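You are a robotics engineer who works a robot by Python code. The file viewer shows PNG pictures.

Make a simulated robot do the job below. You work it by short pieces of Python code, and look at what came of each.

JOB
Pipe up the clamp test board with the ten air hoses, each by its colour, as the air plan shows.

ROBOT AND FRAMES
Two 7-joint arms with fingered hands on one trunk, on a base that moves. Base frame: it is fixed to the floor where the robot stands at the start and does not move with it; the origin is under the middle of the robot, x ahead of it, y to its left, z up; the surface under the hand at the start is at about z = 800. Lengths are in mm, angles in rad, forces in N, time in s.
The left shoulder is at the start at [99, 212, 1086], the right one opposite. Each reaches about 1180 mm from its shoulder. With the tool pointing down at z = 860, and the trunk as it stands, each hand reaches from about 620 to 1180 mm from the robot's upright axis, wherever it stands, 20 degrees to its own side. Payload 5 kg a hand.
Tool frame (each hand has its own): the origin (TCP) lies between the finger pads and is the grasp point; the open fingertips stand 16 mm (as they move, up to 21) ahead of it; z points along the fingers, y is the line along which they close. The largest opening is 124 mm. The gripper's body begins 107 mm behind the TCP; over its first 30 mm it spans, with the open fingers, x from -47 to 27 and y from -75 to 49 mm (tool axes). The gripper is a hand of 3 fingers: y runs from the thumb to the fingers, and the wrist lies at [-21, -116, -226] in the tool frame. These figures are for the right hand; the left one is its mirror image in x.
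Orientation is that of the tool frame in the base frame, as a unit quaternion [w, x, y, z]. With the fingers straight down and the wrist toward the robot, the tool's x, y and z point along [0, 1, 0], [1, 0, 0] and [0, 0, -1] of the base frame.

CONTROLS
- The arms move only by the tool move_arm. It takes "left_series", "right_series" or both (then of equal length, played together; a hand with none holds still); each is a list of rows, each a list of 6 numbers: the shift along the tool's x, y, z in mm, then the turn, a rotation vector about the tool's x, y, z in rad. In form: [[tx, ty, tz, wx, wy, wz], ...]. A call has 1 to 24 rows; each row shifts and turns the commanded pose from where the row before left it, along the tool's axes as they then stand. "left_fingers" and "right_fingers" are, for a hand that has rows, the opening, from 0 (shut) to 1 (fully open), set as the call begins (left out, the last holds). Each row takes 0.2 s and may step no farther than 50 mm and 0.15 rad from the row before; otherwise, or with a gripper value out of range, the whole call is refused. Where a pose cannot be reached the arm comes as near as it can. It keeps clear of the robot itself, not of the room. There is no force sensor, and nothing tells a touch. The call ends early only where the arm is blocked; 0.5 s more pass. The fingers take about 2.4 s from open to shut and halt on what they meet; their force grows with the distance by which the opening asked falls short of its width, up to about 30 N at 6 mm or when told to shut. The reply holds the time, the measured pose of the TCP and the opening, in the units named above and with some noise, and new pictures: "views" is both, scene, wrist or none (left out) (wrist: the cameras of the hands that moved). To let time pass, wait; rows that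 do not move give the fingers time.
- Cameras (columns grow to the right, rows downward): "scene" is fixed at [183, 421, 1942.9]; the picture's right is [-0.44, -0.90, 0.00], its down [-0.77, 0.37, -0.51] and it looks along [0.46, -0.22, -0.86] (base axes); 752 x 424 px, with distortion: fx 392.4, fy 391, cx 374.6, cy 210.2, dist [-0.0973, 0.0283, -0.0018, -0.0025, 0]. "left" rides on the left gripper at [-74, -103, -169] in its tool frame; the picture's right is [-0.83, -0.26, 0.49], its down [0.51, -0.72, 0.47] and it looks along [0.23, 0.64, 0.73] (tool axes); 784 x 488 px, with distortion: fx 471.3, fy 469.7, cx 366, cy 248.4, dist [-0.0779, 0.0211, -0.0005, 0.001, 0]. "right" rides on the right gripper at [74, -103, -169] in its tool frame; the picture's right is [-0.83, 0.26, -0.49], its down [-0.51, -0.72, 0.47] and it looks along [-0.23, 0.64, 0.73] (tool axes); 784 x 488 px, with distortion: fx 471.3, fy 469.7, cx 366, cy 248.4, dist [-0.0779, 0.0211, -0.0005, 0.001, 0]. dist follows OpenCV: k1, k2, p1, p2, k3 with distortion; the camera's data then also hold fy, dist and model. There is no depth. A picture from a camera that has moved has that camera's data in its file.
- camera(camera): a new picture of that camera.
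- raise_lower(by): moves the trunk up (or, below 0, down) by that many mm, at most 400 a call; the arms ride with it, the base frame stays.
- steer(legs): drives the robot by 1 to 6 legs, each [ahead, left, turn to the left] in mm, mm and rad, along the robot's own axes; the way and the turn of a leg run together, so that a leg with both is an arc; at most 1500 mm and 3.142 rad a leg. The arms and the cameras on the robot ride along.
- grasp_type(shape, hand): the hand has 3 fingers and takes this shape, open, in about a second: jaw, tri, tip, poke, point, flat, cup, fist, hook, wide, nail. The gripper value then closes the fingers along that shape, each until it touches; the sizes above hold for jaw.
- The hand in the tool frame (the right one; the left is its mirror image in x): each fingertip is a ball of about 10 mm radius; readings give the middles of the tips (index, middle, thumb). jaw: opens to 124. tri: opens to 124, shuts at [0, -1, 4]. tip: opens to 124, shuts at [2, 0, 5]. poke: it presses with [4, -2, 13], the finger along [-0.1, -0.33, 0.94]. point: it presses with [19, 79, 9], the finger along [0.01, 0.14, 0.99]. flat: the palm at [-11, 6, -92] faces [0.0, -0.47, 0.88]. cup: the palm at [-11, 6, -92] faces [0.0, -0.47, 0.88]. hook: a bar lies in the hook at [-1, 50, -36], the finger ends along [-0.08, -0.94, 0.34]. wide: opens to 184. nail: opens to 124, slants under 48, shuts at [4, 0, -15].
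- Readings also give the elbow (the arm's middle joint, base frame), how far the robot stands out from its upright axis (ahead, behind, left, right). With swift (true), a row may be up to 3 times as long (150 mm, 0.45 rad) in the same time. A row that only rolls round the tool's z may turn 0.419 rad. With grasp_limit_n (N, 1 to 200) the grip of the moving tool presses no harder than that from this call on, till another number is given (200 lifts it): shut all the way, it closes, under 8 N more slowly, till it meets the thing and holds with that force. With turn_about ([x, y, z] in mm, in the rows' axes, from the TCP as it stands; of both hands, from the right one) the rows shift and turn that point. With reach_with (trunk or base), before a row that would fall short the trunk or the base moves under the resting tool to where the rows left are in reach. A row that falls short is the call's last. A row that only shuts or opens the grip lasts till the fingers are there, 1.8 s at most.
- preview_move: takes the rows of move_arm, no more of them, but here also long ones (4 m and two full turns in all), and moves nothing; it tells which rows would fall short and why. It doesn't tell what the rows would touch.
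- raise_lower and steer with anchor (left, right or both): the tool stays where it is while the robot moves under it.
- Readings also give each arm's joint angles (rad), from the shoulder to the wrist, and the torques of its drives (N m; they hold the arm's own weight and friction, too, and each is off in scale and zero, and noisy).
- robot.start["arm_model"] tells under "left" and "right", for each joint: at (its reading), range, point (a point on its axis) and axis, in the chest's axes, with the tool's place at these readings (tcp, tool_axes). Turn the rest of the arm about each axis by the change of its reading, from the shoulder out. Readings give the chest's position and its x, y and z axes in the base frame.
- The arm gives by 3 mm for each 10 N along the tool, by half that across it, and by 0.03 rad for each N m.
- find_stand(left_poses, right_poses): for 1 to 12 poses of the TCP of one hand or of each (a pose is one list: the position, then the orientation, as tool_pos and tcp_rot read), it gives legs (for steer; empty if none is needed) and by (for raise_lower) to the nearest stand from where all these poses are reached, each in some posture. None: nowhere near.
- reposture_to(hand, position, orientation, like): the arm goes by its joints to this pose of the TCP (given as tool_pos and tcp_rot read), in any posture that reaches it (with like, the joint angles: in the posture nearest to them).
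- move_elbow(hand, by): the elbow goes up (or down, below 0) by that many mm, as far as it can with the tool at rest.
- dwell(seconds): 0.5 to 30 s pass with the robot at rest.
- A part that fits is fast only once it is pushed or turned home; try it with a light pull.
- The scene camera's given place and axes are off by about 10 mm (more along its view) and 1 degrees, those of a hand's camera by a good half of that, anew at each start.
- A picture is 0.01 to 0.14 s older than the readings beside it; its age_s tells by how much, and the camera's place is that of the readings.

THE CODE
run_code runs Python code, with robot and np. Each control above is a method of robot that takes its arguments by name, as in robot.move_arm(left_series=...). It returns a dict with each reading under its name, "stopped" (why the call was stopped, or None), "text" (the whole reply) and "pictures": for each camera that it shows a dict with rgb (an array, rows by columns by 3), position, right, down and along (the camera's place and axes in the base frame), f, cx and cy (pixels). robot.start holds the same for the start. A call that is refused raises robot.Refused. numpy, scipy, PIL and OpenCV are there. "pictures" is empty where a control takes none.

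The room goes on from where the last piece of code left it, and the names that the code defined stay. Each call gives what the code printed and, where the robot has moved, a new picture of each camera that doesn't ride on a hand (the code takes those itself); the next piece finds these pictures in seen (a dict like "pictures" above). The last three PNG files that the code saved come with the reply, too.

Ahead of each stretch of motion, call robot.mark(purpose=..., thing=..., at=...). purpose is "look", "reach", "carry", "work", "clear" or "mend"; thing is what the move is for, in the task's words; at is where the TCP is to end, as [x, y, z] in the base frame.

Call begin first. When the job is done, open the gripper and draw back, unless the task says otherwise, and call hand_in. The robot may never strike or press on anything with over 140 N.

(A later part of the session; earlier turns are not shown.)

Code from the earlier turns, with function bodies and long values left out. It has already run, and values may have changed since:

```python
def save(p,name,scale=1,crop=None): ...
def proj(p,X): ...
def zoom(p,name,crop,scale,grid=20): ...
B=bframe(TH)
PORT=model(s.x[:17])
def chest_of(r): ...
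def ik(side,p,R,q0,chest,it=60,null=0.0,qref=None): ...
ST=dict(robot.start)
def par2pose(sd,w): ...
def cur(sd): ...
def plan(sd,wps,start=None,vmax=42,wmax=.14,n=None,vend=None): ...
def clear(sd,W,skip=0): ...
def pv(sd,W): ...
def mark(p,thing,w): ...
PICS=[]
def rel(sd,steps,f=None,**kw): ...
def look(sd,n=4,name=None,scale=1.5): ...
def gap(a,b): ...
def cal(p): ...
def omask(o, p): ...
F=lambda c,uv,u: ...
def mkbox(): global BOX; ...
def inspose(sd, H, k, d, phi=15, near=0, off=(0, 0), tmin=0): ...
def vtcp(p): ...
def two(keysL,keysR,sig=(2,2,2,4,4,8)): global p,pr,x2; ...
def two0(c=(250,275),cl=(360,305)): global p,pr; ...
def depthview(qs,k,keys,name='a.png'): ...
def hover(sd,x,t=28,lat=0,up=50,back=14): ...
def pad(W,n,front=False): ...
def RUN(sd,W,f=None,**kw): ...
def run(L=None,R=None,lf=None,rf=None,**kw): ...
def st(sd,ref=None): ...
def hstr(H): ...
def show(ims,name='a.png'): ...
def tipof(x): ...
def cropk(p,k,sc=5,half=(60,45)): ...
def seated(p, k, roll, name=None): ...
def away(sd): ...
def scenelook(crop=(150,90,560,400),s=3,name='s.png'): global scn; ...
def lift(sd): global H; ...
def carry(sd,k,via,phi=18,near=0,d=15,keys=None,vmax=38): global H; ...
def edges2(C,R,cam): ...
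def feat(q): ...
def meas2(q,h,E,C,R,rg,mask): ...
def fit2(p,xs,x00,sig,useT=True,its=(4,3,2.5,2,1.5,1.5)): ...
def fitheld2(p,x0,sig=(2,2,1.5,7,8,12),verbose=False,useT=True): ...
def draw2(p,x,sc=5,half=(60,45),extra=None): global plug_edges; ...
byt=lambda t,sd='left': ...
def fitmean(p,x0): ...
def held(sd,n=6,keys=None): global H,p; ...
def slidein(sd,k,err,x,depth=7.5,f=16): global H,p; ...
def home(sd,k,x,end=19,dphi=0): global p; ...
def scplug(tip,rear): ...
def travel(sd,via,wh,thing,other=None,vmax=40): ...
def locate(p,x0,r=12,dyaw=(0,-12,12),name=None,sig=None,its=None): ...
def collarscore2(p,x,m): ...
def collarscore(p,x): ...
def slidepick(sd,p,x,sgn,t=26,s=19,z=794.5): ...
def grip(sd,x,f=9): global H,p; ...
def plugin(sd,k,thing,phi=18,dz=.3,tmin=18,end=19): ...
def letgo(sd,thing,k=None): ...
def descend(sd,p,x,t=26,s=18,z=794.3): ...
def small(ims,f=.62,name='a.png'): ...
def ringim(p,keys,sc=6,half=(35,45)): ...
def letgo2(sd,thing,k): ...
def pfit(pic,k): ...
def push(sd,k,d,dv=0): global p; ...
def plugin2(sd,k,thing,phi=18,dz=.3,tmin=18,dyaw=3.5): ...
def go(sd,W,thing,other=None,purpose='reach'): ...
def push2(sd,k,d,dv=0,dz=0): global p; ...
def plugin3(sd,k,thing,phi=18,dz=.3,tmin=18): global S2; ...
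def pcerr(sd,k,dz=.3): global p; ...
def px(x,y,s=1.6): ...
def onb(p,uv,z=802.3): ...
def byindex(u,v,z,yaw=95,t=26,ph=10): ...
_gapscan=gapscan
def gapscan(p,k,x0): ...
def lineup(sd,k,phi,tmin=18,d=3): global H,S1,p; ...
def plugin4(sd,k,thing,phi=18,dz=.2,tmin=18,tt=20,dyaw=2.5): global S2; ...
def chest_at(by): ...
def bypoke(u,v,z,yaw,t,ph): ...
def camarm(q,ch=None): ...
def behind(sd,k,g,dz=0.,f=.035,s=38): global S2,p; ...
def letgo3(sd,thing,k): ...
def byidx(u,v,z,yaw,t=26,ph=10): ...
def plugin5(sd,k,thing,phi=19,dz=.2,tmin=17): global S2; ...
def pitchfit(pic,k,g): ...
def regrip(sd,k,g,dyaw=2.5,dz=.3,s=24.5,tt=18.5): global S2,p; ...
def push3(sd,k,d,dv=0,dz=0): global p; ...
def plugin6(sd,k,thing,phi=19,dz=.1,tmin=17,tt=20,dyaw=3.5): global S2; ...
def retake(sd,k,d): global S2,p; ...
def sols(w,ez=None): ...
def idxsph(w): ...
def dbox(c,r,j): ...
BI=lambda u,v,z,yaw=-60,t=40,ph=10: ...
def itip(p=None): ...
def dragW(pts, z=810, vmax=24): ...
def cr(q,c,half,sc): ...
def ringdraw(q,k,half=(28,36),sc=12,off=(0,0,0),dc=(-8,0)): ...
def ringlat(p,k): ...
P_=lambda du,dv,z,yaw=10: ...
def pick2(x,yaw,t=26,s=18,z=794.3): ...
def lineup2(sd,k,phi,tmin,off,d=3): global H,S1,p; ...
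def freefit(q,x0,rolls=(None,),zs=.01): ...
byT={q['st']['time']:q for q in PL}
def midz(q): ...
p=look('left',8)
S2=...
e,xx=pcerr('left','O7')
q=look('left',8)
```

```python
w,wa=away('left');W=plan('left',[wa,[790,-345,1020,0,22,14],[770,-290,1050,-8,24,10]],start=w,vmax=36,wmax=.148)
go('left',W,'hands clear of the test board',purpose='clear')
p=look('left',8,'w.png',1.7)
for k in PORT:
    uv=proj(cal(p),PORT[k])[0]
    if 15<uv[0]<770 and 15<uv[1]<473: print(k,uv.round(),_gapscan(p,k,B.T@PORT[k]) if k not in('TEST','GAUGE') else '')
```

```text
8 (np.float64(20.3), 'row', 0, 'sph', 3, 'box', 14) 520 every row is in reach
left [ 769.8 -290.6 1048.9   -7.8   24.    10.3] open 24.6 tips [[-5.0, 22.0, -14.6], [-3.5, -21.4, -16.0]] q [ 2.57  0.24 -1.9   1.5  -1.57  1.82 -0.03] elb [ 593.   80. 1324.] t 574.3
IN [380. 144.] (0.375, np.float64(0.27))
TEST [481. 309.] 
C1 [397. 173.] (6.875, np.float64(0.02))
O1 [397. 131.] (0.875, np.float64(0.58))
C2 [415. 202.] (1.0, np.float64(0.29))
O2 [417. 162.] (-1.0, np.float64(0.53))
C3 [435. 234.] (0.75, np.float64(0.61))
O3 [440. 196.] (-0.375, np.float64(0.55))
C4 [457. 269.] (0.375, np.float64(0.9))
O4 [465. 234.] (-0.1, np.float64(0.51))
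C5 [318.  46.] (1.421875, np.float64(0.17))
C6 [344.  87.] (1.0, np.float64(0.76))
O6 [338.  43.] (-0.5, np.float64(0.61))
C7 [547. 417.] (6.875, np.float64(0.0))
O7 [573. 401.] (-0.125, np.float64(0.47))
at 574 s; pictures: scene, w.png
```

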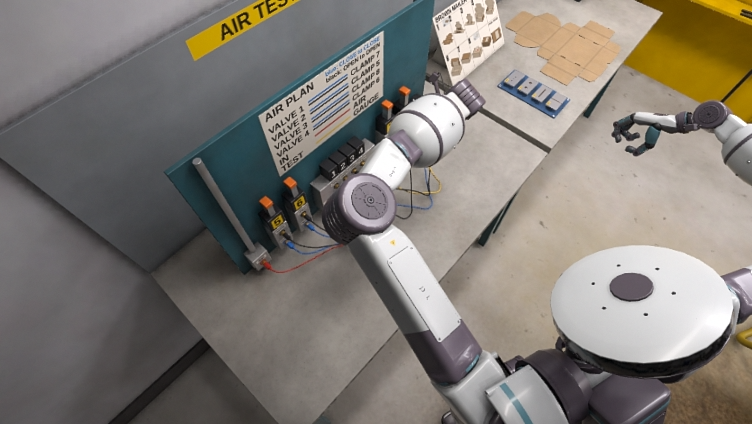

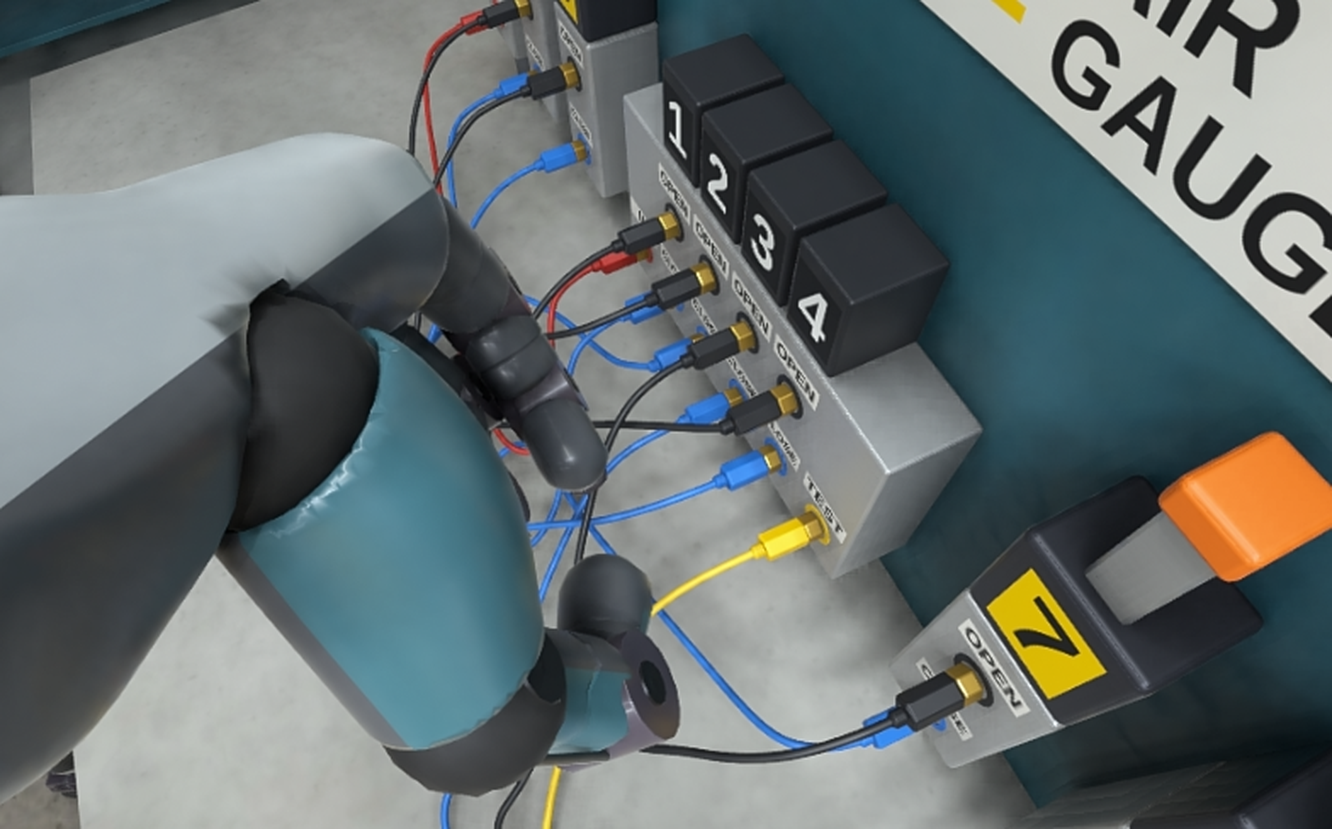

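```python
W=plan('left',[[740,-50,1070,-20,24,6],[720,250,1050,-45,24,2],[660,440,1020,-65,24,0]],vmax=44,wmax=.14)
t_=pv('left',W);print(len(W),clear('left',W,0),t_.split('\n')[0])
q=np.array(ST['left_joint angles'])
for w_ in W[::4]:
    q,e,pts=ik('left',*par2pose('left',w_),q,chest_of(ST),null=.1);print(w_.round(),q.round(2),round(e,3),(B.T@pts[3]).round())
if t_.startswith('every'):
    mark('clear','hands clear of the test board',W[-1]);RUN('left',W,1.);st('left')
    scenelook((240,100,460,290),6,'s.png');p=look('left',8,'w.png',1.5)
```

```text
20 (np.float64(111.8), 'row', 0, 'sph', 2, 'box', 3) every row is in reach
[ 770. -291. 1049.   -8.   24.   10.] [ 2.61  0.23 -1.94  1.5  -1.53  1.79 -0.02] 0.0 [ 590.   79. 1337.]
[ 753. -150. 1059.  -15.   24.    8.] [ 2.72  0.53 -2.    1.87 -1.61  1.76 -0.1 ] 0.0 [ 584.  227. 1358.]
[ 736.   24. 1063.  -27.   24.    5.] [ 2.81  0.96 -2.03  2.19 -1.82  1.77 -0.4 ] 0.0 [ 528.  422. 1312.]
[ 719.  197. 1052.  -41.   24.    3.] [ 2.81  1.51 -1.94  2.35 -2.06  1.7  -1.02] 0.0 [ 388.  587. 1169.]
[ 682.  366. 1031.  -57.   24.    1.] [ 2.71  2.   -1.72  2.3  -2.    1.43 -1.79] 0.0 [ 198.  634. 1049.]
left [ 662.7  438.6 1027.1  -65.5   23.5   -0.3] open 118.1 tips [[-0.3, 71.5, 3.2], [-0.3, -72.3, 2.0]] q [ 2.57  2.13 -1.61  2.19 -1.84  1.26 -2.14] elb [ 130.  633. 1055.] t 578.5
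at 579 s; pictures: scene, s.png, w.png
```

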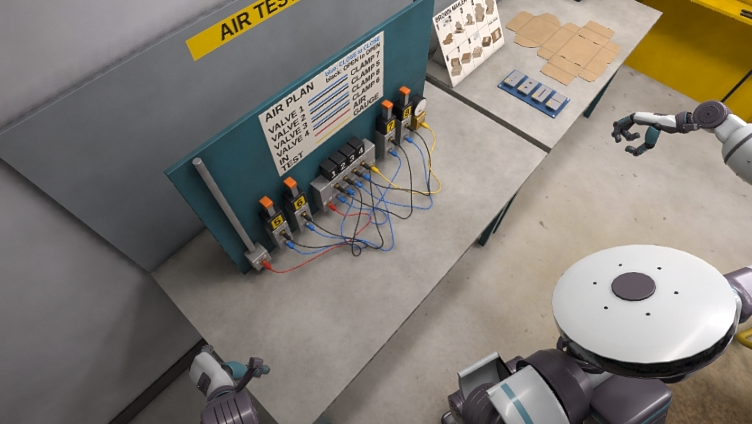

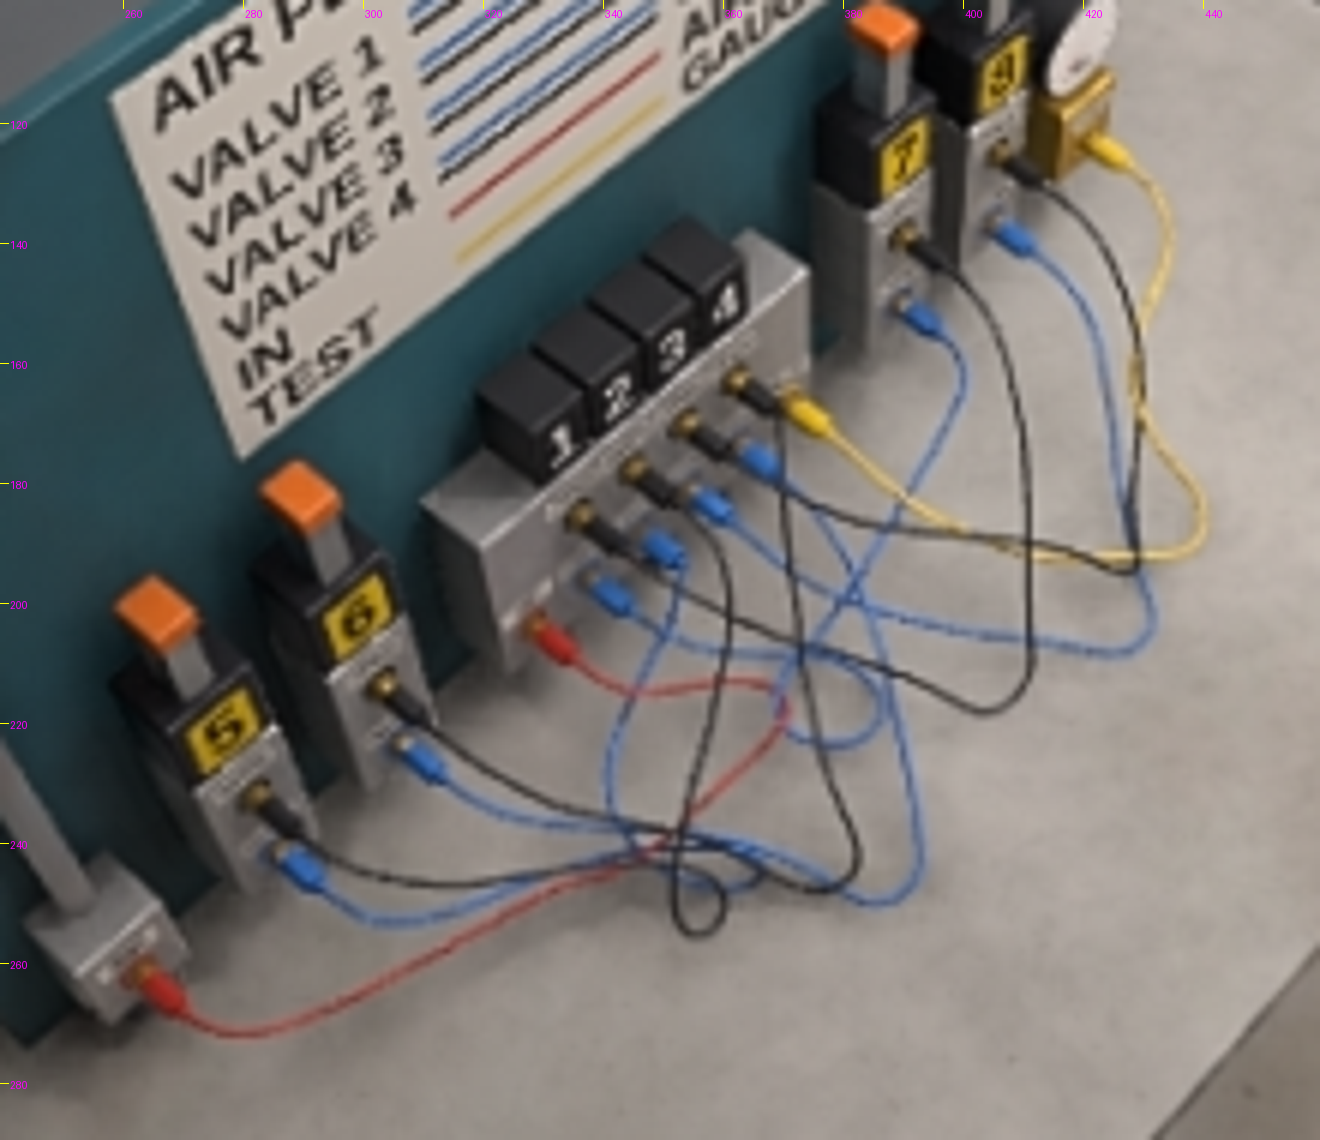

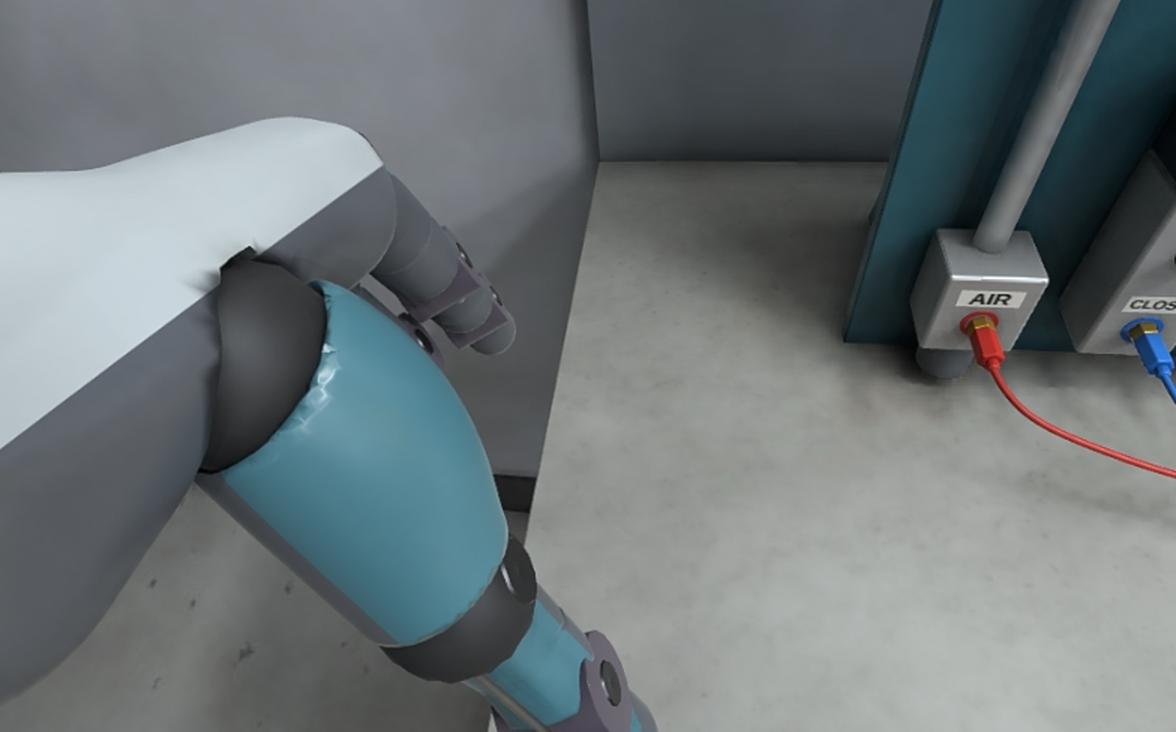

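```python
mark('clear','hands clear of the test board',cur('right'));rel('right',[[0,0,0]],1.);st('right')
scenelook((250,20,400,185),7,'s.png');pr=look('right',8);zoom(pr,'w.png',(0,0,220,100),5,0)
print(gapscan(byT[546.0] if 546.0 in byT else [q for q in PICS if q['side']=='left' and q['st']['time']==546.0][0],'C1',B.T@PORT['C1']))
```

```text
right [ 268.6 -789.  1009.3   69.7   24.8   -0.1] open 124.0 tips [[0.0, 71.0, 3.4], [0.7, -73.2, 1.9]] q [ 1.5   1.92 -1.02  1.77  2.31 -0.89 -0.2 ] elb [-256. -624. 1243.] t 580.9
(0.625, np.float64(0.57))
at 581 s; pictures: scene, s.png, w.png
```

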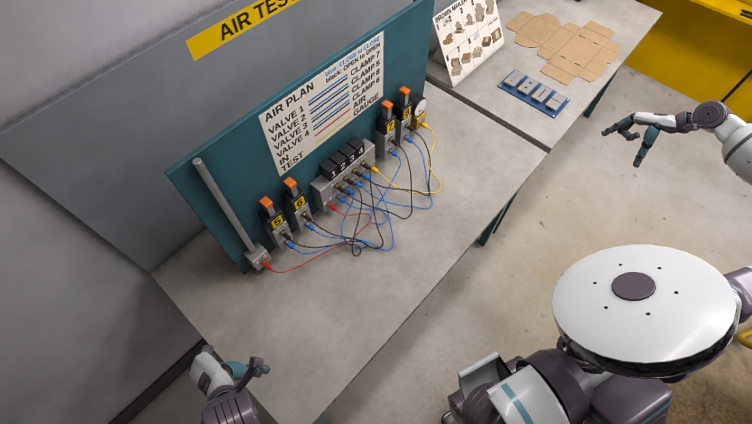

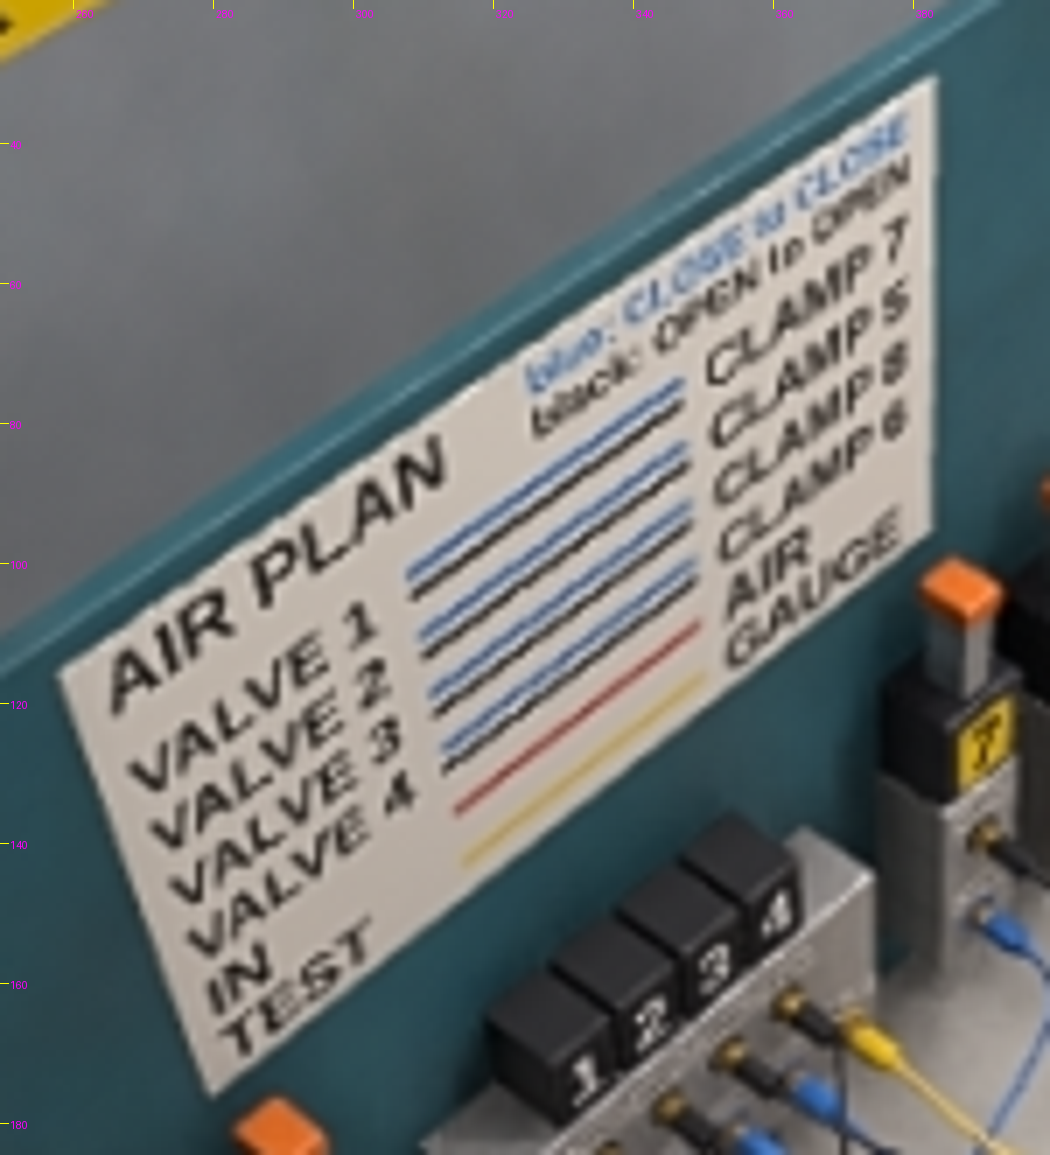

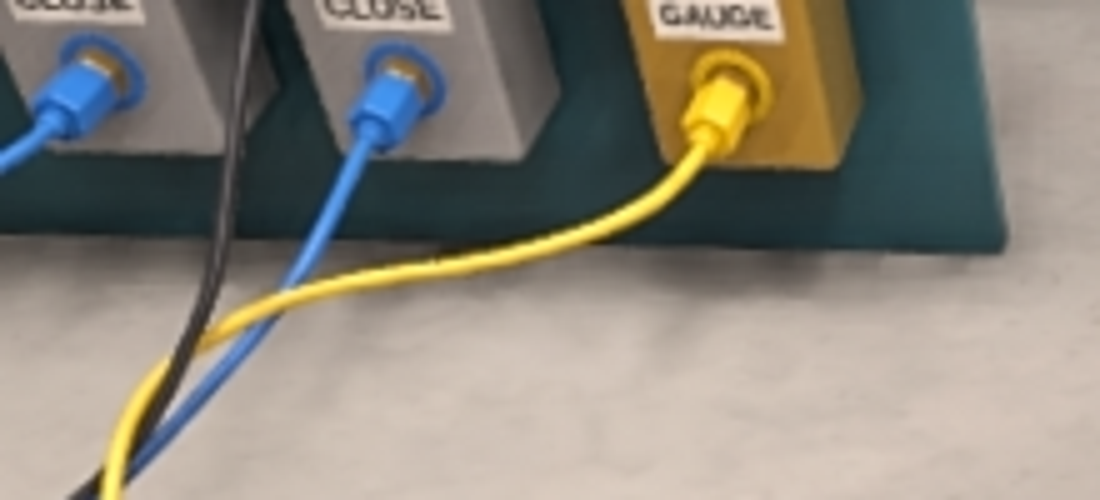

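Request:
hand_in()

```text
Handed in.
```

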